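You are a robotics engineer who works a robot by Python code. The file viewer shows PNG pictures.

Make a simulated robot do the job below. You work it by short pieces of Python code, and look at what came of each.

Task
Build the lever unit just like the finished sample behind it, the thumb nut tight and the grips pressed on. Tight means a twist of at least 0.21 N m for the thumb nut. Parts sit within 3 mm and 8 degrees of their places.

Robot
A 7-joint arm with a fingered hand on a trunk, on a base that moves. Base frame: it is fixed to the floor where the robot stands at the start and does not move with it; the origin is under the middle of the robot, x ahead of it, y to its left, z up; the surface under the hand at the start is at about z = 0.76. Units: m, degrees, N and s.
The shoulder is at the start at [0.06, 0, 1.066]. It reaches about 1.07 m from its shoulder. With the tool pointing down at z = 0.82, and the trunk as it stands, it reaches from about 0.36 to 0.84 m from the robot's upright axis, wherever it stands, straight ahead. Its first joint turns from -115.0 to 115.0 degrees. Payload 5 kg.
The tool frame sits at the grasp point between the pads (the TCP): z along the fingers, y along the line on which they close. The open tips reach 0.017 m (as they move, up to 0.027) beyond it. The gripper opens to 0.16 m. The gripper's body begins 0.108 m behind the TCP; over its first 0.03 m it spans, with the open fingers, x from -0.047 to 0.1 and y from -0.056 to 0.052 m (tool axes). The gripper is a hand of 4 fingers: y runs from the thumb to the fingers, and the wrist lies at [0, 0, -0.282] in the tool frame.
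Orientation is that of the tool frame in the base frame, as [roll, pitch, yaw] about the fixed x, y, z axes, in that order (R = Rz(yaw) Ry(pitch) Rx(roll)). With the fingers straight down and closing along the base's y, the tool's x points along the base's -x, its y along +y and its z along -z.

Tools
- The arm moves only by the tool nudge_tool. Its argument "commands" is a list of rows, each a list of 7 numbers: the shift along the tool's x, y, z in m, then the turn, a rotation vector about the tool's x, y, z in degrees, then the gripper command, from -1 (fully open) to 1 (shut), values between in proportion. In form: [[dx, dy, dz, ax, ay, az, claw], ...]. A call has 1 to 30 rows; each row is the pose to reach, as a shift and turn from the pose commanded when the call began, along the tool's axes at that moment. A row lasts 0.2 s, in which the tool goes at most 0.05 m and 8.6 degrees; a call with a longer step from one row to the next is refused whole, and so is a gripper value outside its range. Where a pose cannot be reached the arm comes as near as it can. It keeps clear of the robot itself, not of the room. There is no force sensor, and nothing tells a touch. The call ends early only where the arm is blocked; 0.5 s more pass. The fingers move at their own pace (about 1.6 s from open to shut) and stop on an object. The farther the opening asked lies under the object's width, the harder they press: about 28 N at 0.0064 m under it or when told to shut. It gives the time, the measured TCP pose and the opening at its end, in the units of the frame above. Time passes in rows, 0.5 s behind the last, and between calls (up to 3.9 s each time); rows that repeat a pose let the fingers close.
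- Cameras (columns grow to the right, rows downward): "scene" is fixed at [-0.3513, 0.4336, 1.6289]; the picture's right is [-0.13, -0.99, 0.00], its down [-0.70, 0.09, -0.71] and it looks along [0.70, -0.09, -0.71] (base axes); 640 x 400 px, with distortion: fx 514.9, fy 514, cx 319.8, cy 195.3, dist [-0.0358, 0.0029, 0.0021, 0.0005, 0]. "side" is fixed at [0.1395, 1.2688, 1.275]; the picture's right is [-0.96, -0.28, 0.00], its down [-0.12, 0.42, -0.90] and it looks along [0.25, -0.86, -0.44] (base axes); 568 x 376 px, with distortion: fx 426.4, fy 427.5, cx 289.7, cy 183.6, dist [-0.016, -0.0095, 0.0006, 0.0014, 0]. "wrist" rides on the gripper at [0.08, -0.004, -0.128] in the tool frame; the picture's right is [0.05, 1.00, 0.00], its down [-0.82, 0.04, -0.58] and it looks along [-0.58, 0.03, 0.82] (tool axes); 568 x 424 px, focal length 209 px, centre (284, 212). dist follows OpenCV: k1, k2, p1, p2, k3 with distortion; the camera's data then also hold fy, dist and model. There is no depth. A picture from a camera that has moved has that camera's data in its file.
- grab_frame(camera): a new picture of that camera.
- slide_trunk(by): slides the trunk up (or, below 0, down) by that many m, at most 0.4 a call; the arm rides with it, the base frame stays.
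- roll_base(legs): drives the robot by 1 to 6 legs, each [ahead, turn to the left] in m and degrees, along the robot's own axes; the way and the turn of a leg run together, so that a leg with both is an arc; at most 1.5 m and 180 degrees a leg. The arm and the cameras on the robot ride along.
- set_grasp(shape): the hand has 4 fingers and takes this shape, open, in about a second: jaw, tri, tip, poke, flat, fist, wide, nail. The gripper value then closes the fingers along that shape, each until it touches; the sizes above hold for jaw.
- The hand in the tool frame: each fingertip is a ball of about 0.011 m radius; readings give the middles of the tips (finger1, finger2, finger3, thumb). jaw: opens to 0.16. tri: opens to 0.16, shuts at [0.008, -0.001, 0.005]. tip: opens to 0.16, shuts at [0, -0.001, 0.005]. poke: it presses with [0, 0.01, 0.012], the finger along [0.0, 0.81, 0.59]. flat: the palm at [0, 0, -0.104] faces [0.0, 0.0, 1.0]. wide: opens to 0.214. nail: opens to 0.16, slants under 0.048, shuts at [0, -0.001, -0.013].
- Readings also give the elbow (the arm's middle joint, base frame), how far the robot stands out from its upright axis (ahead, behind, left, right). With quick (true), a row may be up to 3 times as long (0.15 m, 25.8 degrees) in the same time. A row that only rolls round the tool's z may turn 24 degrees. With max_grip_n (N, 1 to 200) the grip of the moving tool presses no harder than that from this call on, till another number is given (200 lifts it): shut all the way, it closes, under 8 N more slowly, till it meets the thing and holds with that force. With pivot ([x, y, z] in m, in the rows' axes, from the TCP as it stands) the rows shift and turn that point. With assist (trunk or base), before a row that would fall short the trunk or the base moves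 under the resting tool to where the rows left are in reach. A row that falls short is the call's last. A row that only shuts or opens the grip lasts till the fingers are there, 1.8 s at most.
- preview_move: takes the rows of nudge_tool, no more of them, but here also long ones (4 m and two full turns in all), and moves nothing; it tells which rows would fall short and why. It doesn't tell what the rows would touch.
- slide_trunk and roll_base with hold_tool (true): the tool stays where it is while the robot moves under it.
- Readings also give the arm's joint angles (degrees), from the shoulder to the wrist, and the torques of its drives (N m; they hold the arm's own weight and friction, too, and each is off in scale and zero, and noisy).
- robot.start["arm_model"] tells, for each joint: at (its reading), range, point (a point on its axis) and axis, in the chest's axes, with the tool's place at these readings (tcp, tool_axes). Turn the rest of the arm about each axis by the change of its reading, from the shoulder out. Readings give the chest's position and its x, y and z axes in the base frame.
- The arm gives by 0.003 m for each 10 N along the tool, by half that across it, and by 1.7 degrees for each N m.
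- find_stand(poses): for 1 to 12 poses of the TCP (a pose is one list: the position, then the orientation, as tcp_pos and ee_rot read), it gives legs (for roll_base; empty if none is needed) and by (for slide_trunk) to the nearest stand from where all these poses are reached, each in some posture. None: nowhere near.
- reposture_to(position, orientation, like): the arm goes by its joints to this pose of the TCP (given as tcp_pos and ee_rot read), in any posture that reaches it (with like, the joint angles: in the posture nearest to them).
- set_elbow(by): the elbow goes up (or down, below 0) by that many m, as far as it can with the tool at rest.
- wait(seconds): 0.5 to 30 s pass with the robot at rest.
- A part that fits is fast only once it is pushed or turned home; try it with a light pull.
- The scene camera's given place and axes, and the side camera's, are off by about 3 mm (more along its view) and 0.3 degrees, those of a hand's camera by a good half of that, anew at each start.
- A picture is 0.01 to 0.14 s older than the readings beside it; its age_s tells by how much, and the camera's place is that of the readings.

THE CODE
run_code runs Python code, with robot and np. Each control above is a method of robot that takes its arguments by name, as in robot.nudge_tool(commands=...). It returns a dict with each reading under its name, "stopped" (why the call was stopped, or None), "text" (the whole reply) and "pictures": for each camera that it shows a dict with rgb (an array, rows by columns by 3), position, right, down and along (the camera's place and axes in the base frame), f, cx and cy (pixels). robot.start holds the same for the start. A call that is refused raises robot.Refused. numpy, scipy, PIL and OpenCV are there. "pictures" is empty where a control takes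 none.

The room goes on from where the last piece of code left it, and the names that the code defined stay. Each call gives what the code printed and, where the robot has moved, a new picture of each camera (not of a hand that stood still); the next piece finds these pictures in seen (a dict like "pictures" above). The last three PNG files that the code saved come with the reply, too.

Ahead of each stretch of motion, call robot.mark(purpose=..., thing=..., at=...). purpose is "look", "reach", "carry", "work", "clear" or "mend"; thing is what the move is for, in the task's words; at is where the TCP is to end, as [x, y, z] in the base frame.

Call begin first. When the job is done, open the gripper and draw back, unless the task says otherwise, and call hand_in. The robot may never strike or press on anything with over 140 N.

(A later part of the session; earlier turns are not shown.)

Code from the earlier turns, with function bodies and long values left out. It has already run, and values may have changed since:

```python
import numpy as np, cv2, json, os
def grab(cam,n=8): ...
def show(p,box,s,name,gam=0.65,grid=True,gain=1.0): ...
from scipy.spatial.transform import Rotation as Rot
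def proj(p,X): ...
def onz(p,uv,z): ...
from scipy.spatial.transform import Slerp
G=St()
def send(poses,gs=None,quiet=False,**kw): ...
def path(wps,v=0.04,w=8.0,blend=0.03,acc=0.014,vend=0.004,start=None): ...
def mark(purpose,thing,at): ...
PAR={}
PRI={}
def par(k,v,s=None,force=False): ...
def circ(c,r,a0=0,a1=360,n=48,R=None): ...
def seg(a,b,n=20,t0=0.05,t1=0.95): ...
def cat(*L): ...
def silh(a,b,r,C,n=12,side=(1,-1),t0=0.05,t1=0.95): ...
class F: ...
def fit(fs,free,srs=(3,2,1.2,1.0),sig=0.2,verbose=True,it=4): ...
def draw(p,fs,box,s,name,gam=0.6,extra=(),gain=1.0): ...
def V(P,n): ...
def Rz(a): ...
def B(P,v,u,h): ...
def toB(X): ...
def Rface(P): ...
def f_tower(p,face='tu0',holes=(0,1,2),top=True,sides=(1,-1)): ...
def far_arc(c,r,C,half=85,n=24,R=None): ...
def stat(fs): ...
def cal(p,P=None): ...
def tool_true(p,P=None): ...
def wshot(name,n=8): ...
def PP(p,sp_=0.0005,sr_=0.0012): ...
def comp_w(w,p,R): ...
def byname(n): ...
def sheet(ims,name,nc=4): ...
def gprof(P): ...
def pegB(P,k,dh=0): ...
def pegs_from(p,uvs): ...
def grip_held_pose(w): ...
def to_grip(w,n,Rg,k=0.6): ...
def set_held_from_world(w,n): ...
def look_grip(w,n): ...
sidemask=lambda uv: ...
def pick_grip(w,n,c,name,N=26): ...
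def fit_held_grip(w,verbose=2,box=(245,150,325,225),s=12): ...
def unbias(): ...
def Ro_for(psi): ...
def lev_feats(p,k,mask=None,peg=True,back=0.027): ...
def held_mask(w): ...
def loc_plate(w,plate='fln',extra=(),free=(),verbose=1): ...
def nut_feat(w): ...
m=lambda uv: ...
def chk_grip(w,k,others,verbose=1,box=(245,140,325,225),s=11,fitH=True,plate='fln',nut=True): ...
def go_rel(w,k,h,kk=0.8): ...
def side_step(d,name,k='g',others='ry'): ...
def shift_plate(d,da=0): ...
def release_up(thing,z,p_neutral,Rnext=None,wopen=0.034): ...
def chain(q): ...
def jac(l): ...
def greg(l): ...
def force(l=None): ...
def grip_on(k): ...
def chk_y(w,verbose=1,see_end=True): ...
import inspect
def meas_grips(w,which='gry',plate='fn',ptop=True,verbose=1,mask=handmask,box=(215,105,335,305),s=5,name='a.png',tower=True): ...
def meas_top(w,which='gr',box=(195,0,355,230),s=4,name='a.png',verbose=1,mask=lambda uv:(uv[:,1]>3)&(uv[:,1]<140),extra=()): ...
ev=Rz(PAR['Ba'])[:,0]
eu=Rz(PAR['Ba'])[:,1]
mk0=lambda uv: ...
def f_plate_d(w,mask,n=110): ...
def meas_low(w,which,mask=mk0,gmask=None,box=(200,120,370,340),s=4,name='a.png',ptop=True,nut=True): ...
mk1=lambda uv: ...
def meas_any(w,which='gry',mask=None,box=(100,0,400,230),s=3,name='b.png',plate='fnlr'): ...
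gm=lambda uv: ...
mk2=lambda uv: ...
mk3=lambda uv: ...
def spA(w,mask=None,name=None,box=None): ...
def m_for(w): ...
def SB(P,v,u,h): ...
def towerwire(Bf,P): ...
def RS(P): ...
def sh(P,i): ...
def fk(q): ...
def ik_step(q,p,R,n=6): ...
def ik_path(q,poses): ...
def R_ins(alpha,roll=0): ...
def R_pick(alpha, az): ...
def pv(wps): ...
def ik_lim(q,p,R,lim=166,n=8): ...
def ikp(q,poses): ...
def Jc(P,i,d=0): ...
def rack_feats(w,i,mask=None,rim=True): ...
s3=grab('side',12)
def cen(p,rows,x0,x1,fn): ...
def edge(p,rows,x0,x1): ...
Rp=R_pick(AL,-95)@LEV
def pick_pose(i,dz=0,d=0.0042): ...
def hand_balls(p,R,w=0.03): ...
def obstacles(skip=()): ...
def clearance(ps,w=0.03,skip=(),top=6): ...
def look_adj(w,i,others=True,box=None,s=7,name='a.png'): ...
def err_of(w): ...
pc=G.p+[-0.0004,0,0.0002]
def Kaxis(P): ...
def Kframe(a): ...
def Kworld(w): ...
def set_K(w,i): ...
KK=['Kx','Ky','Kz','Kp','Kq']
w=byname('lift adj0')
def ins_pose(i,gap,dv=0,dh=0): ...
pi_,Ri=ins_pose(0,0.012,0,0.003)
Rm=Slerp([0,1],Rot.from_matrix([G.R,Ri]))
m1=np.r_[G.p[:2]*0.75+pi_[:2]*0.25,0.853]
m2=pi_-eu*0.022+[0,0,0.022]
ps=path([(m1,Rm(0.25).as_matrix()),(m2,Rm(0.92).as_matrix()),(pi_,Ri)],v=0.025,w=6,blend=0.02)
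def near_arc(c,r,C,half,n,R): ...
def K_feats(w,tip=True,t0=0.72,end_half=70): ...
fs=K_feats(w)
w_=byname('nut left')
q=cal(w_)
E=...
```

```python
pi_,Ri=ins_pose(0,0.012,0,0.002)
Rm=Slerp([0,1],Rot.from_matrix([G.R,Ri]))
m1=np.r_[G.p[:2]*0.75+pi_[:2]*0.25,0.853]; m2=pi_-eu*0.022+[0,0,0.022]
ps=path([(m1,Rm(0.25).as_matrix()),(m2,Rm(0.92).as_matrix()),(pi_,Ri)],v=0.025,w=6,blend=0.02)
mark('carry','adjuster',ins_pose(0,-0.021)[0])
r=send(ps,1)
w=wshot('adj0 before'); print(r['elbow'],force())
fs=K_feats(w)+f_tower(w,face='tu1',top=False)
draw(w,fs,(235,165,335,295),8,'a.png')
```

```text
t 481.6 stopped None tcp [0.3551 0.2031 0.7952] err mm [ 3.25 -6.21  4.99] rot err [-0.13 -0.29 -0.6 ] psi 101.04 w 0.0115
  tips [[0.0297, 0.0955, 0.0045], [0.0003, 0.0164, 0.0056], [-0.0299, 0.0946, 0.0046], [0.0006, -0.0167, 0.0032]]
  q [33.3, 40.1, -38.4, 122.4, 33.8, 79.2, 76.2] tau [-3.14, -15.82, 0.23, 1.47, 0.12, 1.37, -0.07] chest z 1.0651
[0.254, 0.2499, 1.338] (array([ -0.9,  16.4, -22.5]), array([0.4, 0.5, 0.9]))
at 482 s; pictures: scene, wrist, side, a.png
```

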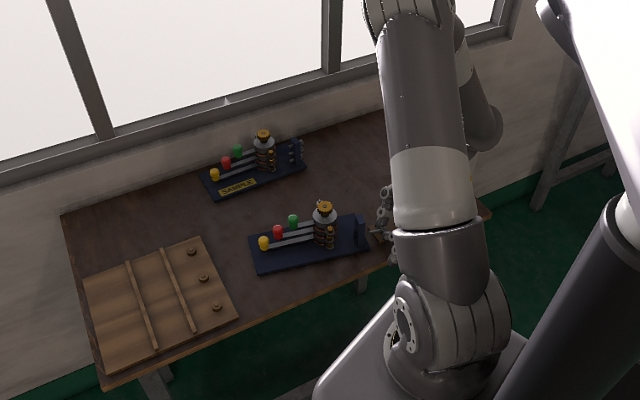

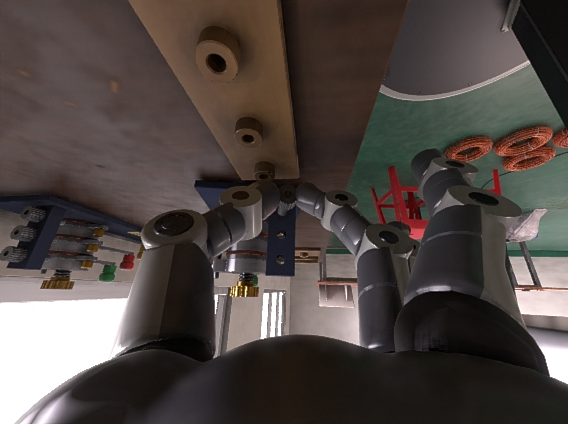

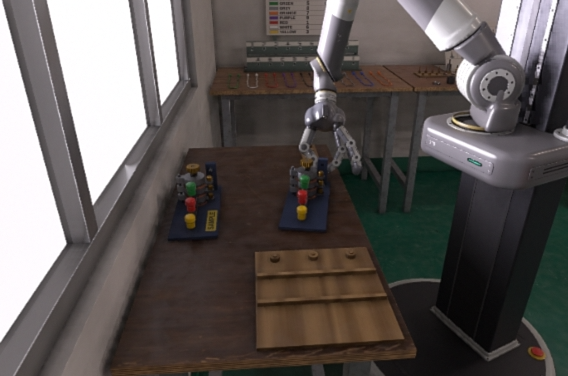

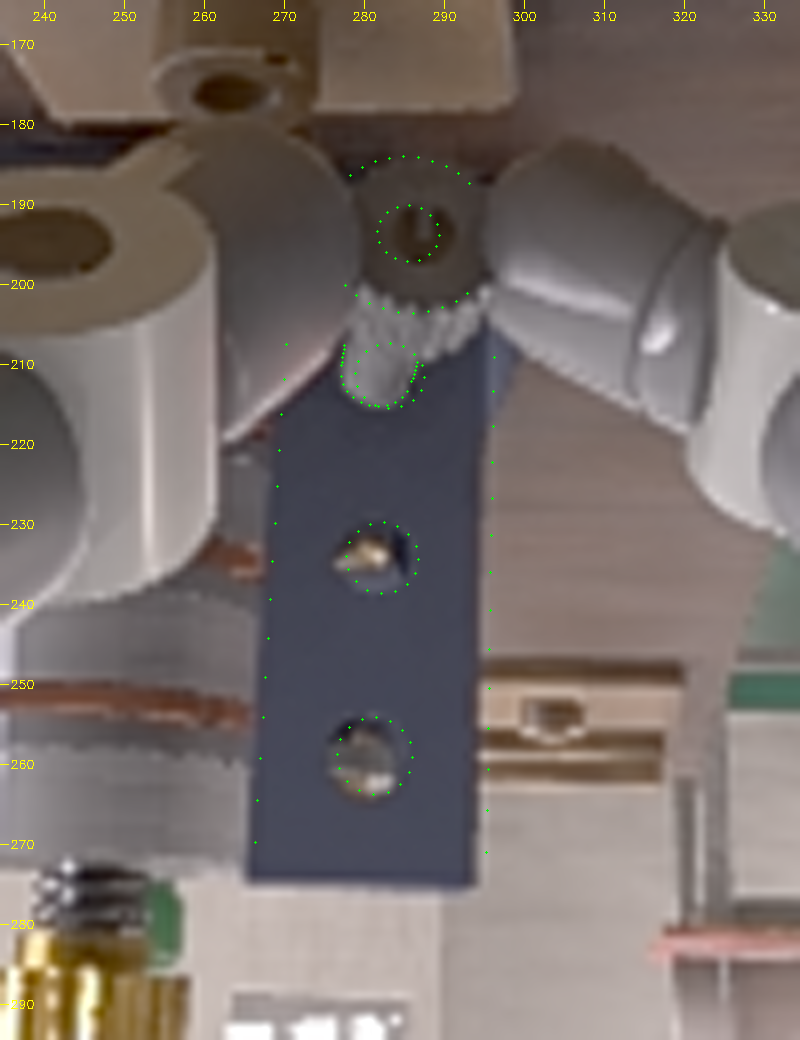

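```python
pa=G.mp.copy()+[0,0,0.003]
mark('mend','adjuster',pa)
ps=[(G.p+(pa-G.p)*t,G.R.copy()) for t in(0.35,0.75,1.0)]
r=send(ps,1)
w=wshot('adj0 off tube'); print(force())
fs=K_feats(w)+f_tower(w,face='tu1',top=False)
draw(w,fs,(225,145,335,285),7,'a.png')
par('Tx',0.3706,0.002,True);par('Ty',0.2065,0.002,True);par('Tz',0.778,0.002,True);par('Tr',0.007,0.002,True);par('Ti',0.003,0.001,True)
fs=[];ims=[]
for n in['nut left','nut retight 2','nut retight 1','nut again']:
    w_=byname(n); fs+=[F(w_,lambda P,C:circ(V(P,'T'),P['Ti'],n=12),name='ti'),F(w_,lambda P,C:circ(V(P,'T'),P['Tr'],n=24),name='to',w=0.5)]
fit(fs,['Tx','Ty','Tz','Tr','Ti'],srs=(2,1.5,1)); print('tube in plate frame',toB(V(PAR,'T'))*1e3)
for n in['nut left','nut retight 2','nut retight 1','nut again']:
    w_=byname(n); uv=proj(cal(w_),[V(PAR,'T')])[0].astype(int); ims.append(draw(w_,fs,(uv[0]-40,max(0,uv[1]-40),uv[0]+40,max(0,uv[1]-40)+80),5,None))
sheet(ims,'b.png',2)
q=cal(byname('nut left')); print([(toB(onz(q,uv,0.768))*1e3).round(1) for uv in((336,69),(376,90))])
```

```text
t 482.6 stopped None tcp [0.3563 0.2023 0.8001] err mm [ 1.19 -0.77  1.92] rot err [0.02 0.2  0.03] psi 101.67 w 0.012
  tips [[0.0297, 0.0955, 0.0045], [-0.0002, 0.016, 0.0068], [-0.0299, 0.0946, 0.0046], [0.0001, -0.0173, 0.003]]
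  q [33.4, 39.9, -38.6, 121.7, 32.3, 80.2, 76.5] tau [-0.22, -19.94, -4.93, -2.45, 0.17, 1.12, -0.04] chest z 1.0648
(array([ -0.2,   6.8, -10.6]), array([0.4, 0.5, 0.9]))
Tx=370.74±0.09  Ty=206.73±0.11  Tz=777.01±0.27  Tr=7.67±0.05  Ti=3.42±0.03
tube in plate frame [ -17.261  -124.5902    6.7338]
[array([  2.7, -99.4,  -2.3]), array([ -45.4, -110.4,   -2.3])]
at 483 s; pictures: scene, wrist, side, a.png, b.png
```

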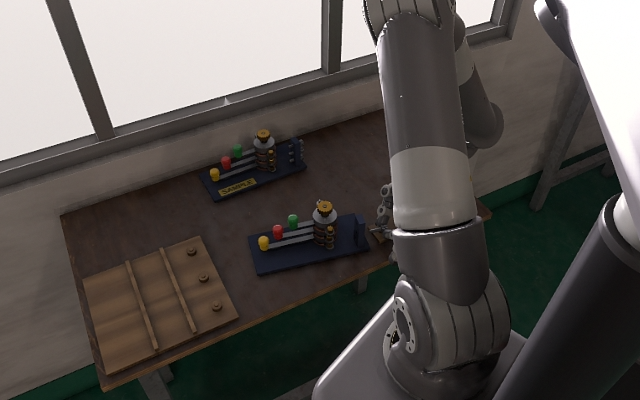

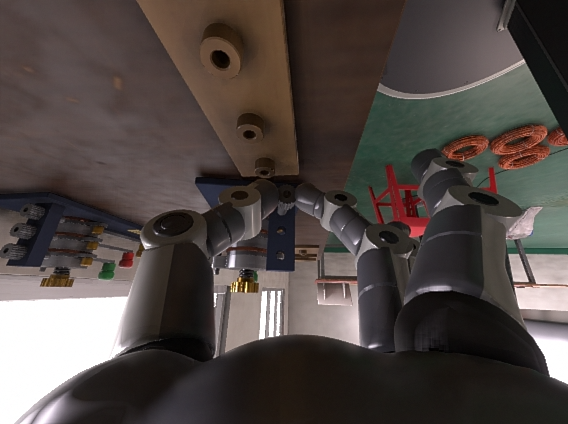

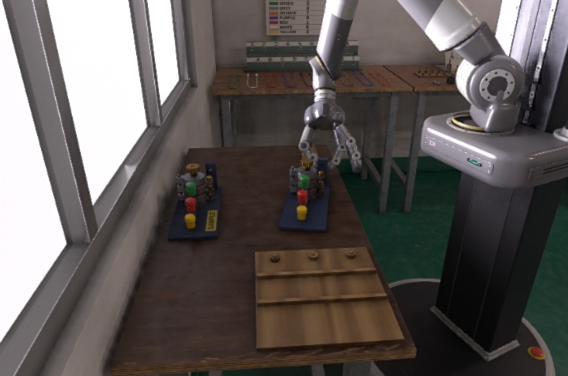

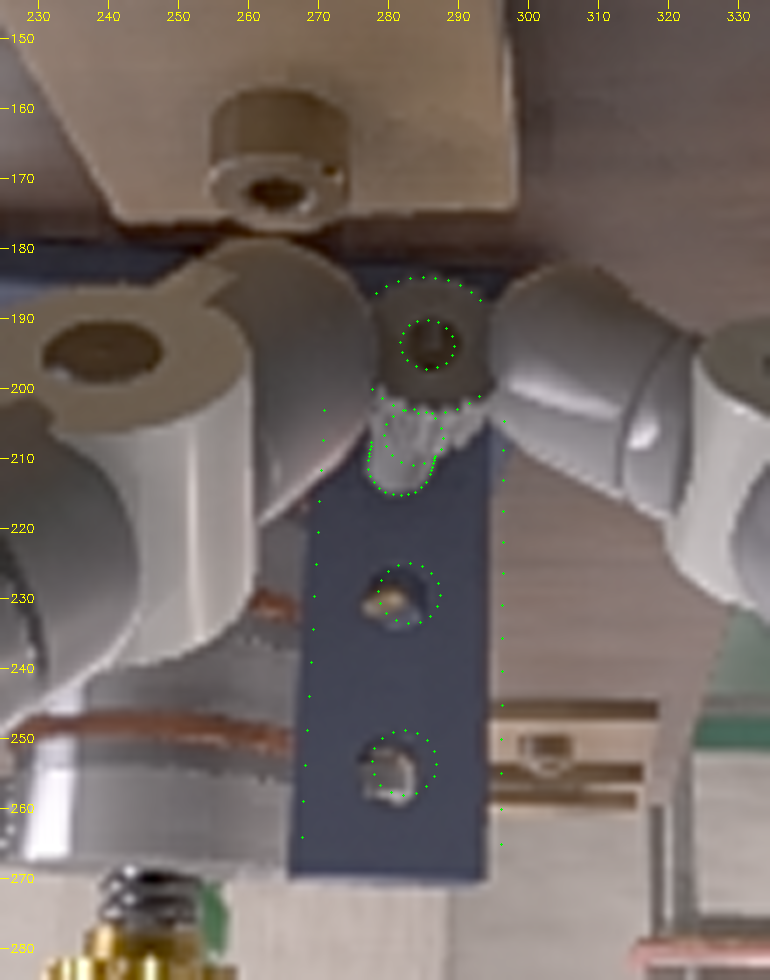

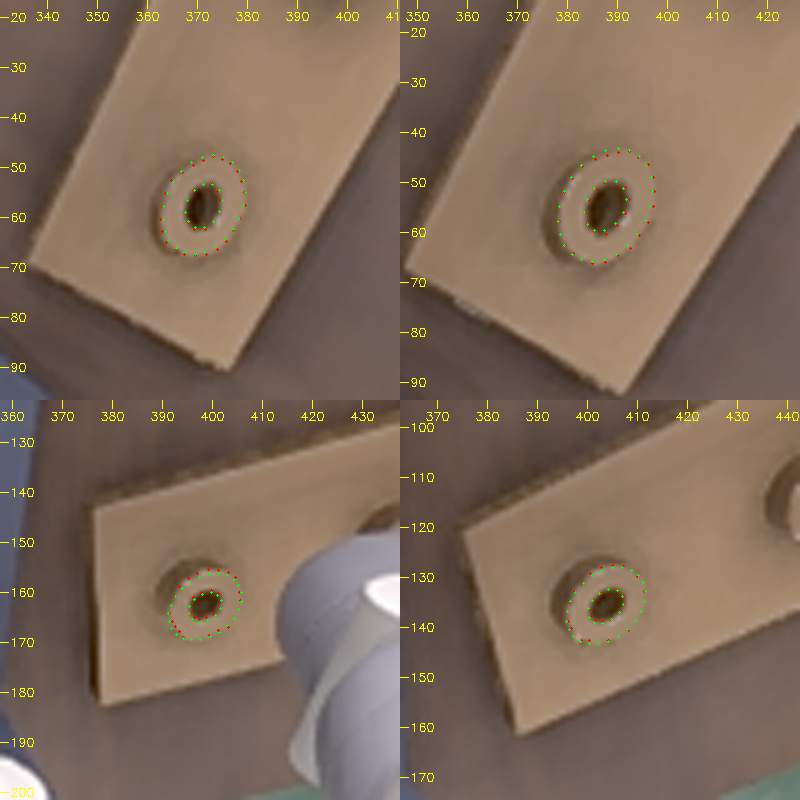

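```python
def tower_feats(w,holes=(1,2),hmin=0.03):
    out=[]
    for i in holes: out.append(F(w,(lambda P,C,i=i:circ(B(P,P['tv'],P['tu1'],P['h1']+i*P['hp']),P['th_r'],n=16,R=Rface(P))),name='th%d'%i,w=0.5))
    for k in(1,-1): out.append(F(w,(lambda P,C,k=k:seg(B(P,P['tv']+k*P['tw'],P['tu1'],hmin),B(P,P['tv']+k*P['tw'],P['tu1'],P['th']),20,0.0,0.96)),name='tside%d'%k))
    out.append(F(w,lambda P,C:seg(B(P,P['tv']-P['tw'],P['tu1'],P['th']),B(P,P['tv']+P['tw'],P['tu1'],P['th']),12,0.1,0.9),name='ttop'))
    return out
PT=np.array([[0.37074,0.20673],[0.3859,0.1666],[0.4012,0.1272]])
def tube_feats(w,mask=None): return [F(w,lambda P,C:circ(V(P,'T'),P['Ti'],n=12),name='ti',mask=mask,w=0.6),F(w,lambda P,C:circ(V(P,'T'),P['Tr'],n=24),name='to',w=0.4,mask=mask)]
ims=[]
for n in['adj0 before','adj0 off tube']:
    w_=byname(n); ks=PP(w_,0.002,0.002)
    g=tower_feats(w_)+tube_feats(w_,mask=lambda uv:uv[:,1]<178)
    fit(g,ks,srs=(3,2,1.2,1)); stat(g)
    k_=K_feats(w_); fit(k_,KK,srs=(2,1.5,1)); stat(k_)
    tp,Rt=tool_true(w_); c,R=Kworld(w_)(PAR)
    print(n,'tcp',(toB(tp)*1e3).round(1),'thumb',(toB(tp+Rt@w_['tips'][3])*1e3).round(1),'finger',(toB(tp+Rt@w_['tips'][1])*1e3).round(1),'tip',(toB(c+R[:,2]*0.037)*1e3).round(1),'axis',np.degrees(Rz(PAR['Ba']).T@R[:,2])[[0,2]].round(1),'true-cmd',(toB(tp)-toB(w_['cp']))*1e3)
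    ims.append(draw(w_,g+k_,(235,150,315,285),7,None))
sheet(ims,'a.png',2)
s5=grab('scene',10); show(s5,(345,195,405,265),12,'b.png',gam=0.6)
```

```text
adj0 before_dx=-1.07±0.11  adj0 before_dy=0.37±0.27  adj0 before_dz=-0.64±0.12  adj0 before_rx=-0.91±1.93  adj0 before_ry=1.52±1.44  adj0 before_rz=2.53±1.76
adj0 before/th1 n13 0.52(0.21); adj0 before/th2 n15 0.54(0.41); adj0 before/tside1 n20 0.11(0.01); adj0 before/tside-1 n20 0.10(-0.05); adj0 before/ttop n12 0.10(0.08); adj0 before/ti n8 0.42(-0.30); adj0 before/to n10 0.39(0.32)
Kx=3.54±0.23  Ky=1.87±0.06  Kz=2.07±0.39  Kp=970.83±3.00  Kq=-81.62±2.18
adj0 before/Kbore n16 0.20(0.20); adj0 before/Krim n19 0.16(-0.14); adj0 before/Ksil n12 0.06(-0.04); adj0 before/Kend n11 0.10(-0.04)
adj0 before tcp [ -34.3 -125.2   24.3] thumb [ -17.6 -123.3   21.4] finger [ -50.8 -122.9   19.4] tip [-34.4 -90.   20.6] axis [ 2.6 -0. ] true-cmd [ 1.2274 -6.1107  4.3527]
adj0 off tube_dx=-1.61±0.10  adj0 off tube_dy=0.14±0.23  adj0 off tube_dz=-1.12±0.13  adj0 off tube_rx=-0.55±1.92  adj0 off tube_ry=-0.56±1.40  adj0 off tube_rz=2.14±1.62
adj0 off tube/th1 n16 0.24(0.02); adj0 off tube/th2 n12 0.51(0.36); adj0 off tube/tside1 n20 0.13(0.02); adj0 off tube/tside-1 n20 0.09(-0.04); adj0 off tube/ttop n12 0.37(0.30); adj0 off tube/ti n12 0.17(-0.02); adj0 off tube/to n24 0.47(-0.31)
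Kx=3.73±0.23  Ky=1.18±0.06  Kz=1.77±0.39  Kp=960.97±3.05  Kq=-65.42±2.18
adj0 off tube/Kbore n16 0.16(0.16); adj0 off tube/Krim n20 0.21(-0.11); adj0 off tube/Ksil n12 0.17(0.10); adj0 off tube/Kend n11 0.13(-0.02)
adj0 off tube tcp [ -33.8 -126.3   28.7] thumb [ -16.6 -123.8   26.1] finger [ -50.  -123.    23.3] tip [-34.2 -91.4  24.9] axis [ 1.1 -0.4] true-cmd [-0.5193 -0.5618  0.7961]
at 483 s; pictures: a.png, b.png
```

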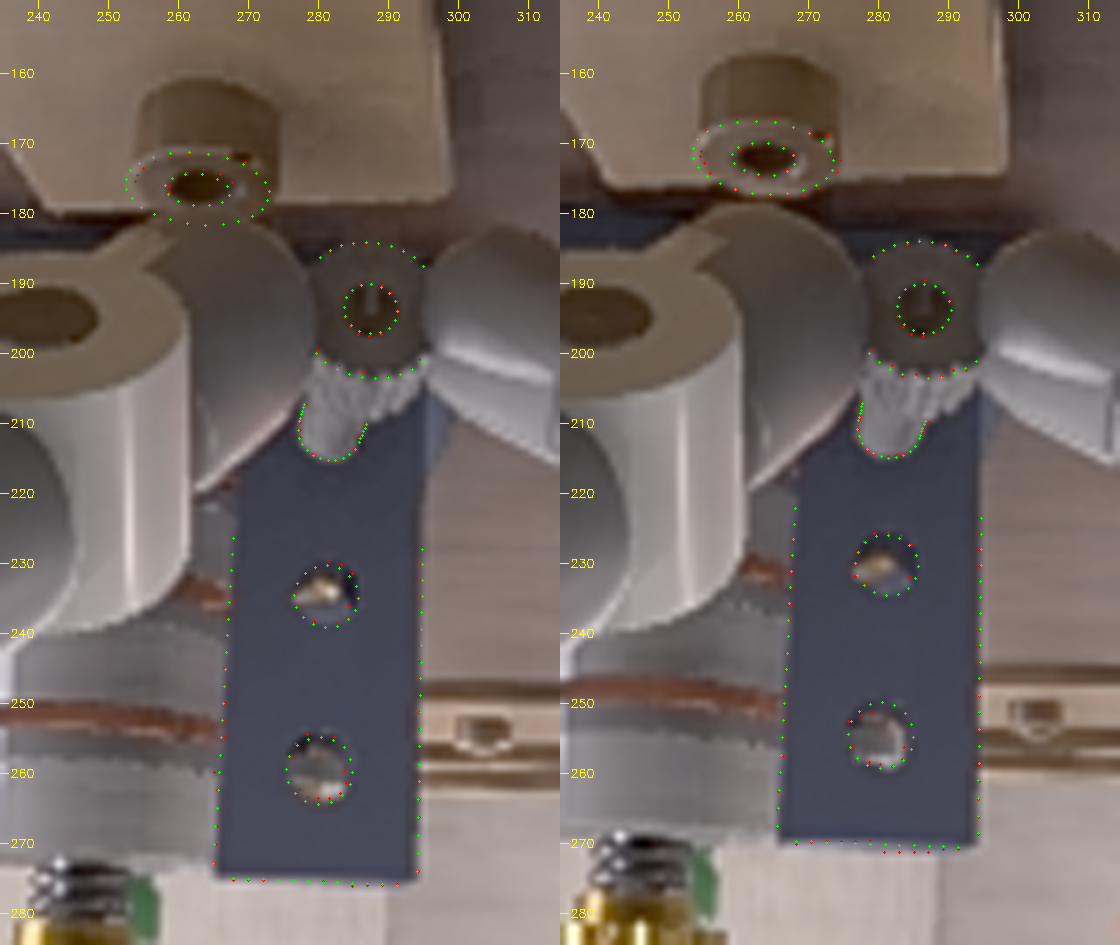

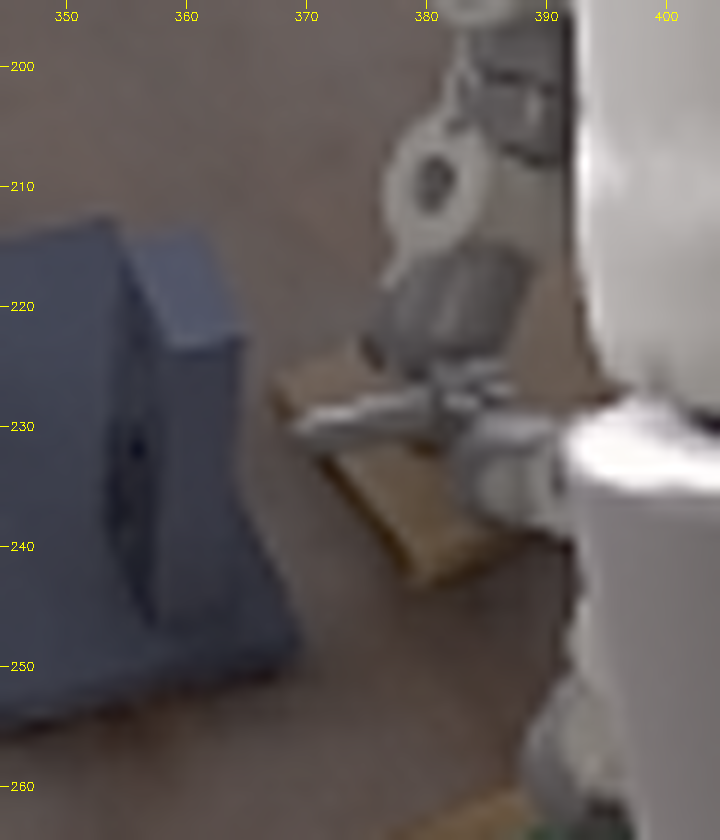

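```python
def ins_pose(i,gap,dv=0,dh=0,tilt=0,roll=0):
    """tool pose with the tip 'gap' in front of the outer face (negative: inside); tilt raises the head, roll the thumb"""
    Rw=Rot.from_rotvec(-ev*np.radians(tilt)).as_matrix()@Rot.from_rotvec(-eu*np.radians(roll)).as_matrix()@np.c_[np.cross(-ev,eu),-ev,eu]; Rt=Rw@Kframe(Kaxis(PAR)).T
    t=B(PAR,PAR['tv']+dv,PAR['tu1']-gap,PAR['h1']+i*PAR['hp']+dh)
    return t-Rw[:,2]*(PAR['aS']+PAR['aL'])-Rt@V(PAR,'K'),Rt
def chk_adj(w,i,name='a.png',holes=None,tube=True,hmin=None,tip=True,t0=0.72,verbose=True,extra=()):
    ks=PP(w,0.002,0.002)
    holes=[j for j in range(i+1,3)] if holes is None else holes
    g=tower_feats(w,holes,hmin if hmin is not None else 0.03)+(tube_feats(w,mask=lambda uv:uv[:,1]<176) if tube else [])+list(extra)
    fit(g,ks,srs=(3,2,1.2,1),verbose=verbose)
    k_=K_feats(w,tip,t0); fit(k_,KK,srs=(2,1.5,1),verbose=verbose)
    if verbose: stat(g+k_)
    tp,Rt=tool_true(w); c,R=Kworld(w)(PAR); t=toB(c+R[:,2]*(PAR['aL']+PAR['aS']))-[PAR['tv'],PAR['tu1'],PAR['h1']+i*PAR['hp']]
    print('tip-hole (v,u,h)',(t*1e3).round(2),'axis',np.degrees(Rz(PAR['Ba']).T@R[:,2])[[0,2]].round(1),'thumb',(toB(tp+Rt@w['tips'][3])*1e3).round(1),'finger',(toB(tp+Rt@w['tips'][1])*1e3).round(1),'true-cmd',((toB(tp)-toB(w['cp']))*1e3).round(2))
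    hole=circ(B(PAR,PAR['tv'],PAR['tu1'],PAR['h1']+i*PAR['hp']),PAR['th_r'],n=24,R=Rface(PAR))[0]
    draw(w,g+k_,(240,165,325,295),8,name,extra=[hole]); return t
w=byname('adj0 off tube'); e=err_of(w)
pA,RA=ins_pose(0,0.004,0,0.0012,3,3); p1,_=ins_pose(0,0.0045,0,0.0065,3,3)
for p,R in((p1,RA),(pA,RA)): print('thumb',(toB(p+R@w['tips'][3])*1e3).round(1),'finger',(toB(p+R@w['tips'][1])*1e3).round(1))
mark('carry','adjuster',pA)
ps=path([(p1-0.6*e,RA),(pA-0.6*e,RA)],v=0.005,w=2,acc=0.003,blend=0.002,vend=0.002)
print([(toB(p+R@w['tips'][3])*1e3).round(1).tolist() for p,R in ps])
r=send(ps,1)
w=wshot('adj0 at hole'); print(force()); t=chk_adj(w,0)
s5=grab('scene',10); show(s5,(345,205,395,255),14,'b.png',gam=0.6)
```

```text
thumb [ -17.8 -108.4   24.6] finger [ -51.  -108.4   19.9]
thumb [ -17.8 -107.9   19.3] finger [ -51.  -107.9   14.6]
[[-16.5, -119.0, 25.0], [-16.9, -114.7, 24.7], [-17.3, -110.4, 24.3], [-17.5, -107.9, 21.6], [-17.5, -107.6, 18.8]]
t 483.9 stopped None tcp [0.3517 0.2166 0.7927] err mm [ 0.5  -1.51  1.86] rot err [ 0.09 -0.1  -0.03] psi 102.97 w 0.0111
  tips [[0.0297, 0.0955, 0.0045], [-0.0002, 0.016, 0.0068], [-0.0299, 0.0946, 0.0046], [-0.0004, -0.0171, 0.0037]]
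  q [30.3, 37.9, -38.8, 125.9, 37.7, 73.7, 75.1] tau [0.46, -18.74, -4.85, -2.18, 0.27, 1.04, 0.0] chest z 1.0649
(array([  0.2,   6.4, -10.9]), array([0.4, 0.5, 1. ]))
adj0 at hole_dx=-1.11±0.08  adj0 at hole_dy=0.30±0.21  adj0 at hole_dz=-0.80±0.10  adj0 at hole_rx=-0.47±1.93  adj0 at hole_ry=-0.28±1.37  adj0 at hole_rz=1.13±1.66
Kx=3.74±0.23  Ky=0.43±0.06  Kz=2.00±0.39  Kp=975.18±3.25  Kq=-48.59±2.20
adj0 at hole/th1 n13 0.23(-0.18); adj0 at hole/th2 n12 0.28(0.07); adj0 at hole/tside1 n20 0.10(-0.00); adj0 at hole/tside-1 n20 0.11(-0.06); adj0 at hole/ttop n12 0.47(0.34); adj0 at hole/ti n12 0.37(0.14); adj0 at hole/to n23 0.72(-0.44); adj0 at hole/Kbore n16 0.18(0.18); adj0 at hole/Krim n20 0.21(-0.05); adj0 at hole/Ksil n12 0.17(0.10); adj0 at hole/Kend n11 0.28(0.06)
tip-hole (v,u,h) [-0.39 -4.58  2.14] axis [-1.  -2.2] thumb [ -18.5 -107.9   19.6] finger [ -51.5 -108.7   15.1] true-cmd [-0.8  -1.1   1.06]
at 484 s; pictures: scene, wrist, side, a.png, b.png
```

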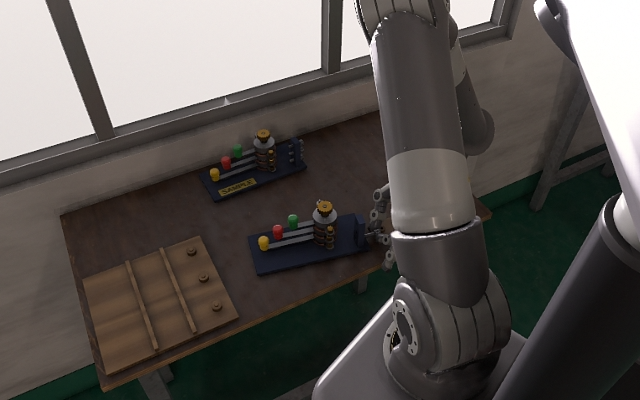

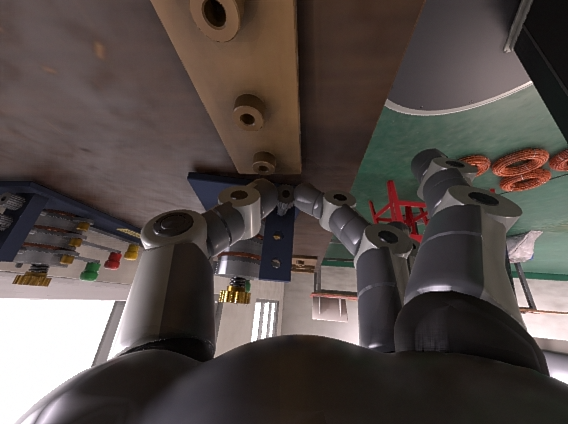

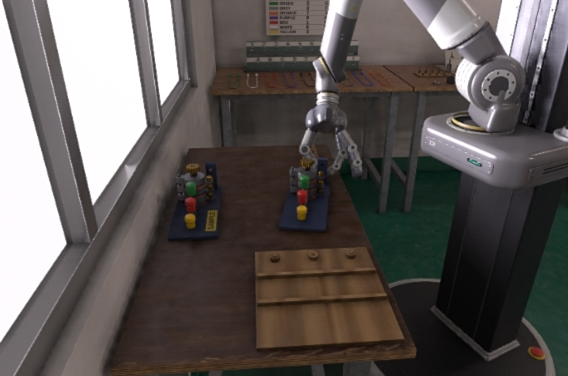

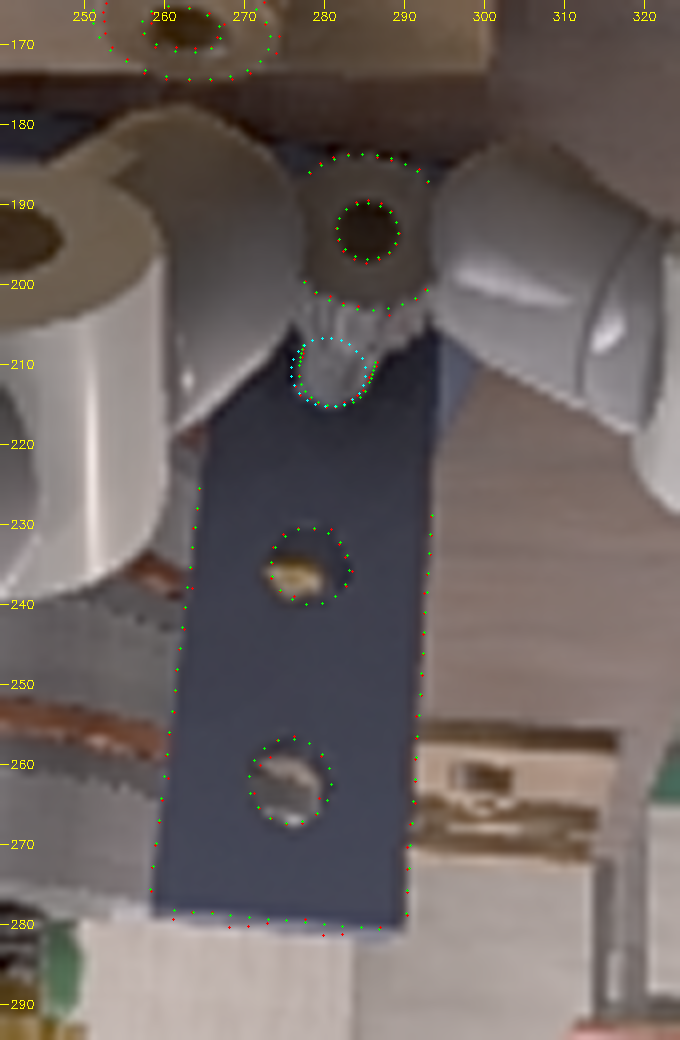

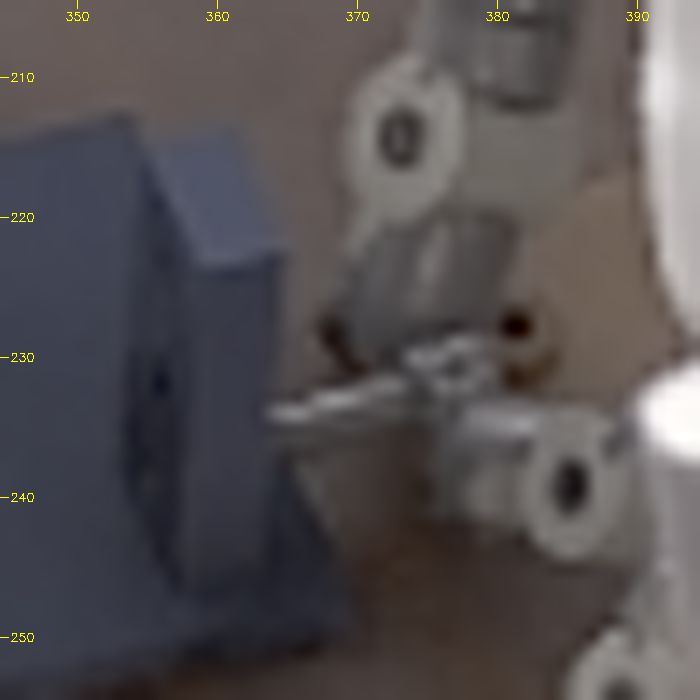

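```python
def adj_move(w,i,gap,dv=0,dh=0,tilt=0,roll=0):
    pt,Rt=ins_pose(i,gap,dv,dh,tilt,roll); return comp_w(w,pt,Rt)
Rb=Rz(PAR['Ba'])
p1=G.p+Rb@(np.array([0,-0.001,0])-t)
mark('carry','adjuster',p1)
r=send([(G.p+(p1-G.p)*s_,G.R.copy()) for s_ in(0.35,0.75,1.0)],1)
w=wshot('adj0 mouth',12); print(force()); t=chk_adj(w,0)
show(w,(262,195,302,230),22,'b.png',gam=0.5,gain=1.6)
```

```text
t 484.8 stopped None tcp [0.3498 0.2226 0.7901] err mm [-1.27  0.92  1.41] rot err [ 0.09 -0.03 -0.25] psi 102.76 w 0.0111
  tips [[0.0297, 0.0955, 0.0045], [-0.0002, 0.016, 0.0068], [-0.0299, 0.0946, 0.0046], [-0.0004, -0.0171, 0.0037]]
  q [29.8, 38.0, -38.6, 126.4, 38.6, 73.2, 75.2] tau [-0.43, -19.28, -4.76, -1.28, 0.28, 0.93, 0.01] chest z 1.0649
(array([  0.1,   7. , -12.2]), array([0.4, 0.5, 1. ]))
adj0 mouth_dx=-0.25±0.07  adj0 mouth_dy=0.31±0.19  adj0 mouth_dz=-1.00±0.09  adj0 mouth_rx=-0.73±1.94  adj0 mouth_ry=-1.87±1.33  adj0 mouth_rz=3.59±1.56
Kx=3.82±0.23  Ky=0.44±0.06  Kz=2.05±0.39  Kp=980.44±3.07  Kq=-51.03±2.15
adj0 mouth/th1 n16 0.51(0.15); adj0 mouth/th2 n11 0.65(0.65); adj0 mouth/tside1 n20 0.07(0.06); adj0 mouth/tside-1 n20 0.12(-0.11); adj0 mouth/ttop n12 0.49(0.36); adj0 mouth/ti n12 0.31(0.08); adj0 mouth/to n23 0.50(-0.50); adj0 mouth/Kbore n16 0.19(0.19); adj0 mouth/Krim n20 0.23(-0.19); adj0 mouth/Ksil n12 0.10(0.07); adj0 mouth/Kend n11 0.06(0.02)
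tip-hole (v,u,h) [-0.39  1.53 -0.55] axis [-0.8 -1.9] thumb [ -18.6 -101.8   16.8] finger [ -51.6 -102.5   12.3] true-cmd [-1.31  1.46  0.41]
at 485 s; pictures: scene, wrist, side, a.png, b.png
```

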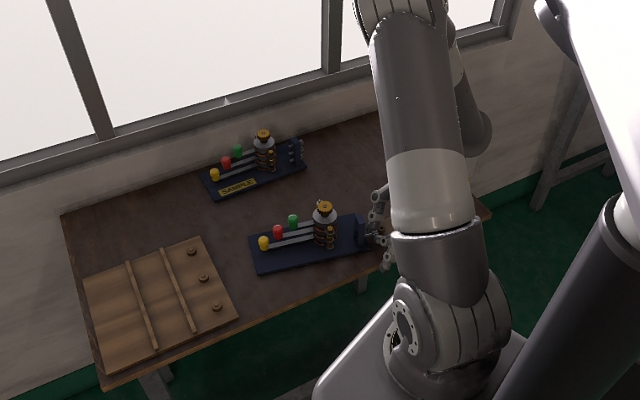

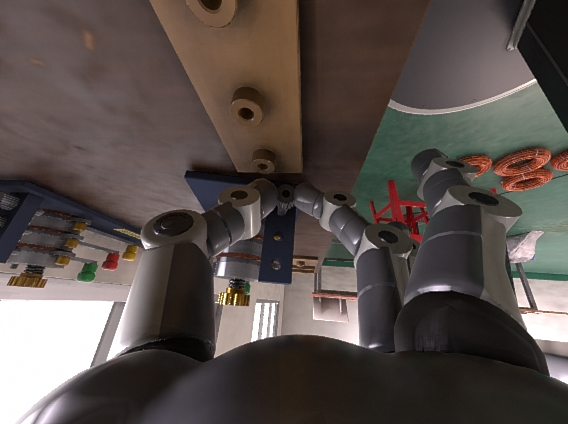

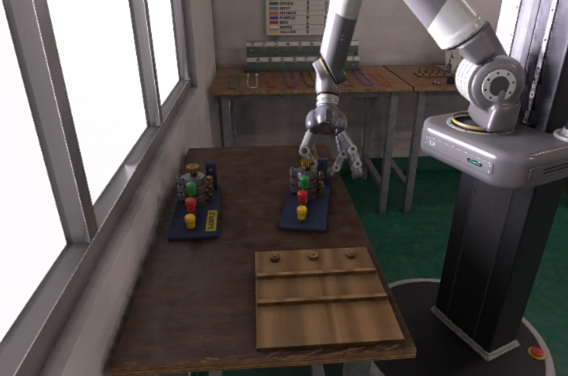

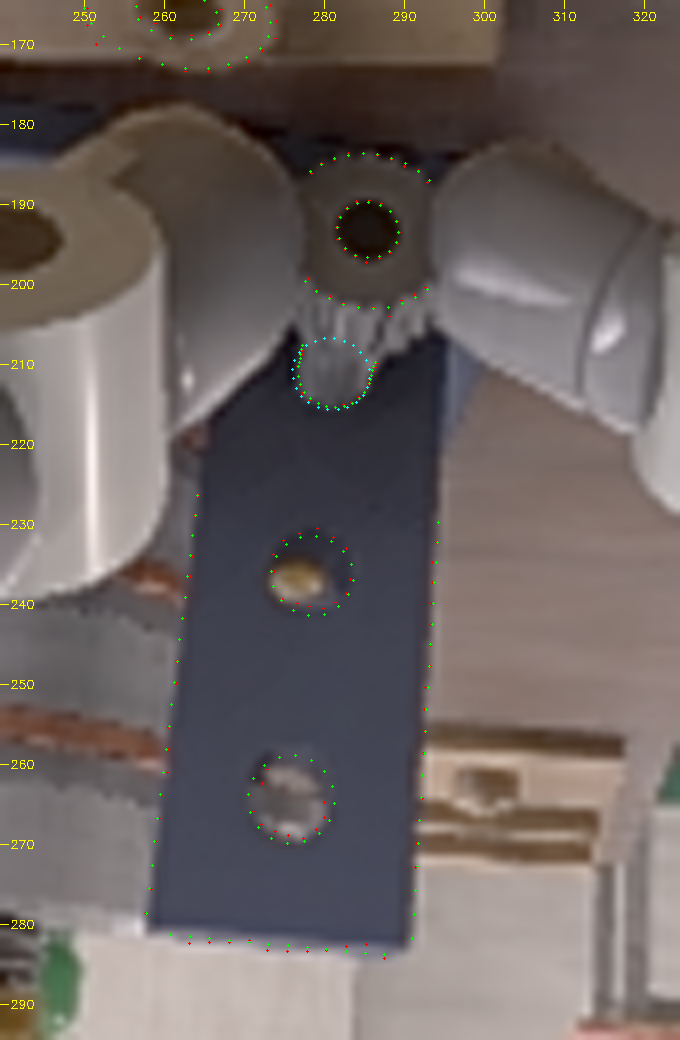

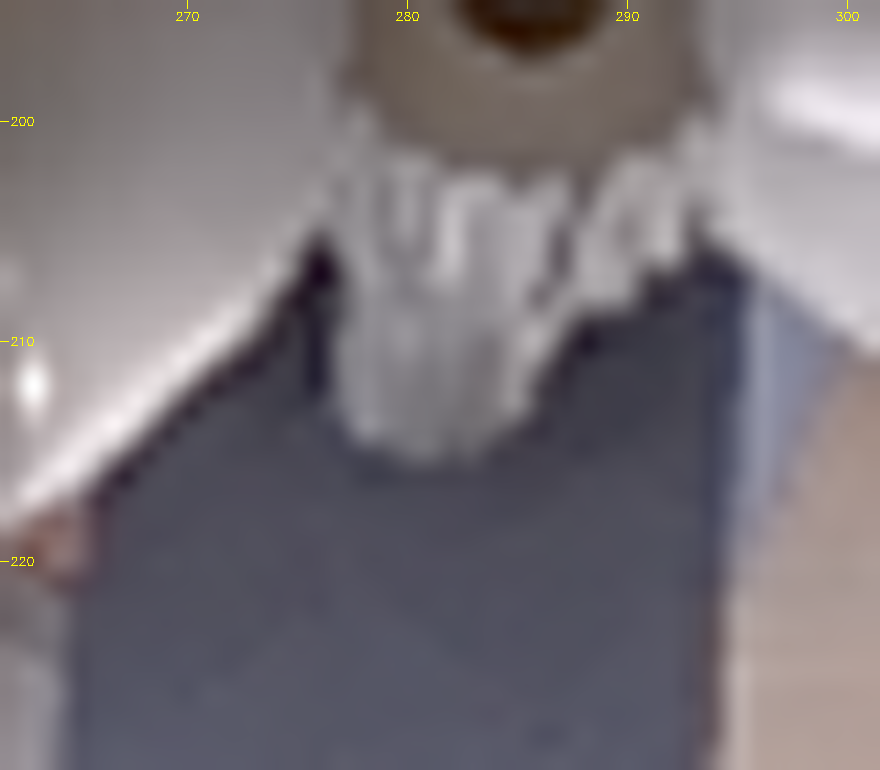

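```python
def side_plate(p=None):
    p=p or grab('side',8); return np.array([edge(p,(218,226),274,286),edge(p,(212,226),321,333),edge(p,(196,204),281,291),vedge_(p)]).round(2)
def vedge_(p):
    a=p['avg'][224:236,290:315]; s=(a[...,2]-a[...,0]).mean(1); l,h=s[:2].mean(),s[-2:].mean(); return 235.5-((s-l)/(h-l)).sum()
ref=side_plate(s3); print(ref,side_plate()-ref)
pt,Rt_=ins_pose(0,-0.007,0,0.0,1.6,1.2); p1,R1=comp_w(w,pt,Rt_); p1=p1+0.4*Rb@np.array([0,0.0014,0])
mark('carry','adjuster',p1)
ps=path([(p1,R1)],v=0.002,w=0.7,acc=0.002,vend=0.001); print(len(ps))
r=send(ps,1)
w=wshot('adj0 in 1',12); print(force()); t=chk_adj(w,0,tip=False)
print(side_plate()-ref)
s5=grab('scene',10); show(s5,(345,205,395,255),14,'b.png',gam=0.6)
```

```text
[279.04 326.75 285.24 230.34] [0.01 0.05 0.05 0.  ]
4
t 486.1 stopped None tcp [0.3499 0.2267 0.7906] err mm [-0.14 -0.89  1.49] rot err [-0.25 -0.05  0.07] psi 102.18 w 0.011
  tips [[0.0297, 0.0955, 0.0045], [-0.0002, 0.016, 0.0068], [-0.0299, 0.0946, 0.0046], [-0.0004, -0.0171, 0.0037]]
  q [28.7, 38.3, -38.9, 126.0, 37.6, 73.9, 77.7] tau [0.47, -18.34, -4.32, -1.87, -0.08, 1.11, 0.0] chest z 1.0649
(array([ -1.4,   7.1, -11.2]), array([0.4, 0.5, 1. ]))
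adj0 in 1_dx=-1.62±0.07  adj0 in 1_dy=-0.13±0.19  adj0 in 1_dz=-0.56±0.09  adj0 in 1_rx=-0.23±1.93  adj0 in 1_ry=-1.79±1.35  adj0 in 1_rz=3.20±1.60
Kx=3.76±0.25  Ky=0.41±0.06  Kz=2.05±0.42  Kp=947.44±20.89  Kq=-38.22±26.27
adj0 in 1/th1 n14 0.22(-0.04); adj0 in 1/th2 n8 0.21(0.20); adj0 in 1/tside1 n20 0.08(0.00); adj0 in 1/tside-1 n20 0.19(-0.09); adj0 in 1/ttop n12 0.59(0.57); adj0 in 1/ti n12 0.38(0.23); adj0 in 1/to n22 0.61(-0.46); adj0 in 1/Kbore n16 0.16(0.16); adj0 in 1/Krim n20 0.29(-0.13)
tip-hole (v,u,h) [-1.2   5.33 -0.86] axis [-1.  -3.8] thumb [-19.3 -98.2  17.1] finger [-52.3 -98.6  13.8] true-cmd [-1.9  -0.74  0.93]
[-0.01  0.09 -0.01 -0.01]
at 486 s; pictures: scene, wrist, side, a.png, b.png
```

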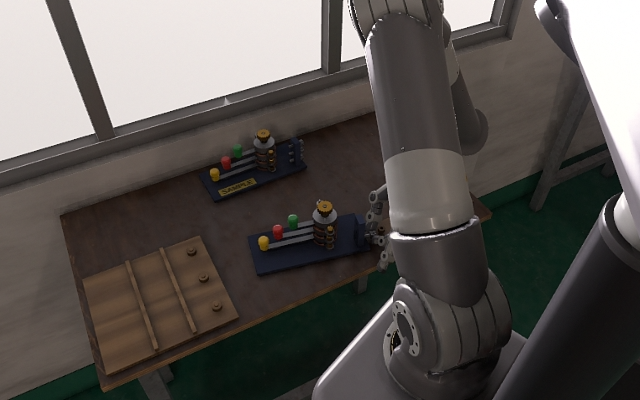

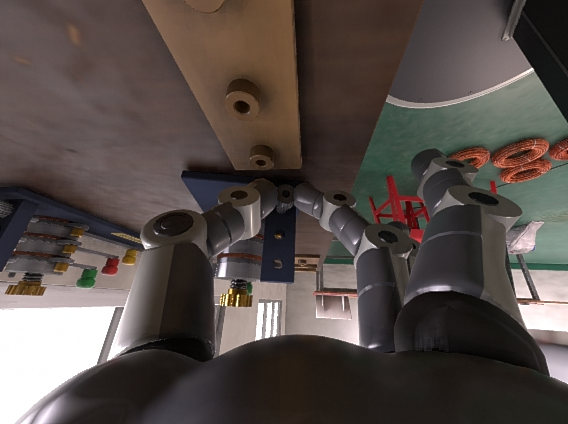

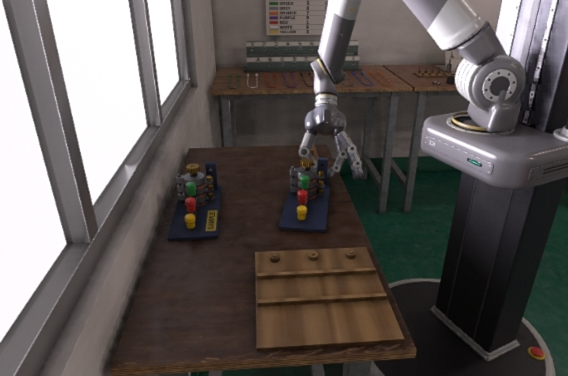

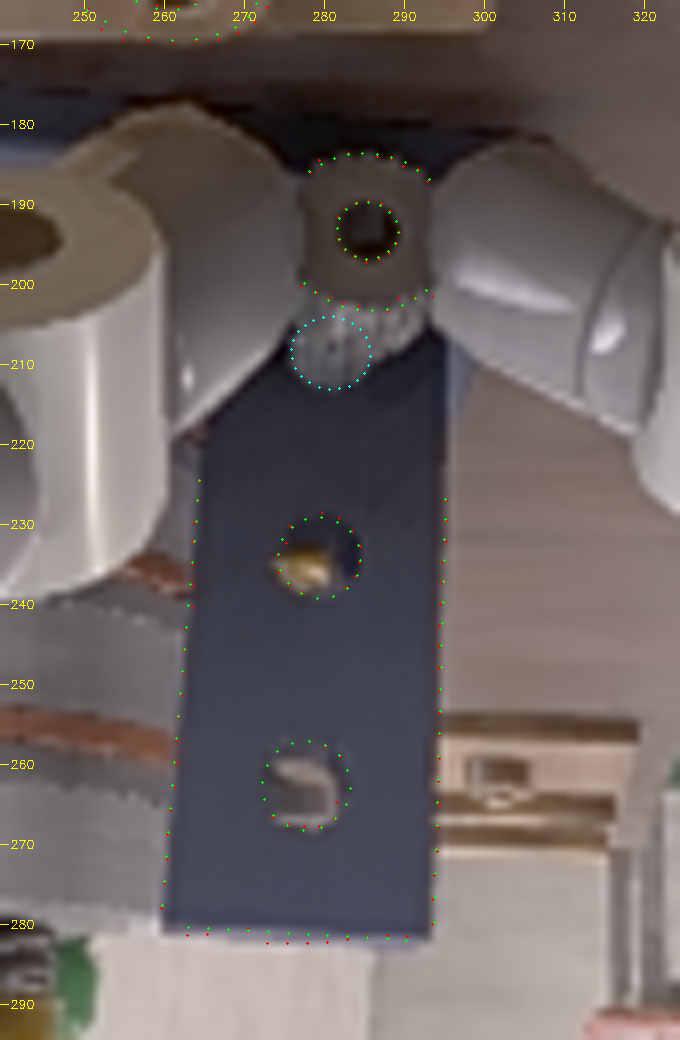

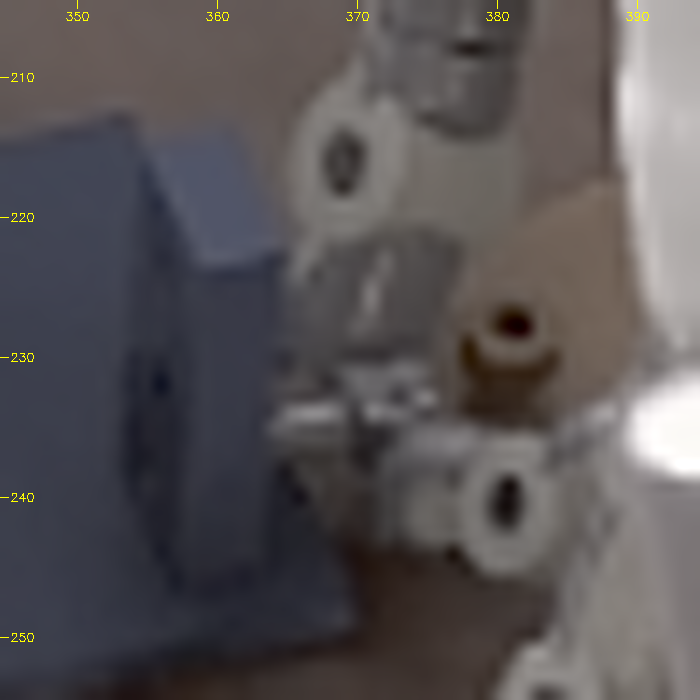

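```python
PAR['Kp'],PAR['Kq']=0.978,-0.050; PRI['Kp']=(0.978,0.003); PRI['Kq']=(-0.050,0.003)
p1=G.p+Rb@np.array([0.0007,0.0105,-0.0004])
mark('carry','adjuster',p1)
ps=path([(p1,G.R.copy())],v=0.003,acc=0.002,vend=0.0015); print(len(ps))
r=send(ps,1)
w=wshot('adj0 in 2',12); print(force()); t=chk_adj(w,0,tip=False)
print(side_plate()-ref)
s5=grab('scene',10); show(s5,(345,205,395,255),14,'b.png',gam=0.6)
```

```text
4
t 487.3 stopped None tcp [0.3489 0.2367 0.7916] err mm [-0.21 -1.45  2.9 ] rot err [-0.19 -0.11  0.15] psi 102.25 w 0.011
  tips [[0.0297, 0.0955, 0.0045], [-0.0002, 0.016, 0.0068], [-0.0299, 0.0946, 0.0046], [-0.0004, -0.0171, 0.0037]]
  q [27.3, 37.8, -38.8, 126.7, 38.5, 73.2, 78.5] tau [-0.58, -18.93, -4.77, -1.8, 0.22, 1.08, -0.04] chest z 1.0649
(array([ -0.4,   7. , -11.3]), array([0.4, 0.5, 1. ]))
adj0 in 2_dx=-0.96±0.06  adj0 in 2_dy=0.53±0.16  adj0 in 2_dz=-1.03±0.06  adj0 in 2_rx=-0.55±1.93  adj0 in 2_ry=-1.67±1.31  adj0 in 2_rz=3.44±1.56
Kx=3.81±0.24  Ky=0.37±0.06  Kz=1.84±0.41  Kp=977.36±2.98  Kq=-49.99±3.00
adj0 in 2/th1 n16 0.29(-0.07); adj0 in 2/th2 n10 0.64(-0.03); adj0 in 2/tside1 n20 0.11(0.06); adj0 in 2/tside-1 n20 0.17(-0.08); adj0 in 2/ttop n10 0.19(0.03); adj0 in 2/ti n11 0.44(0.02); adj0 in 2/to n21 0.66(-0.66); adj0 in 2/Kbore n16 0.20(0.20); adj0 in 2/Krim n19 0.23(0.08)
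tip-hole (v,u,h) [ 0.51 15.75  0.95] axis [-0.4 -2.1] thumb [-18.  -87.6  17.7] finger [-51.  -88.1  14.3] true-cmd [-1.3  -0.72  1.87]
[ 0.    0.1   0.   -0.01]
at 487 s; pictures: scene, wrist, side, a.png, b.png
```

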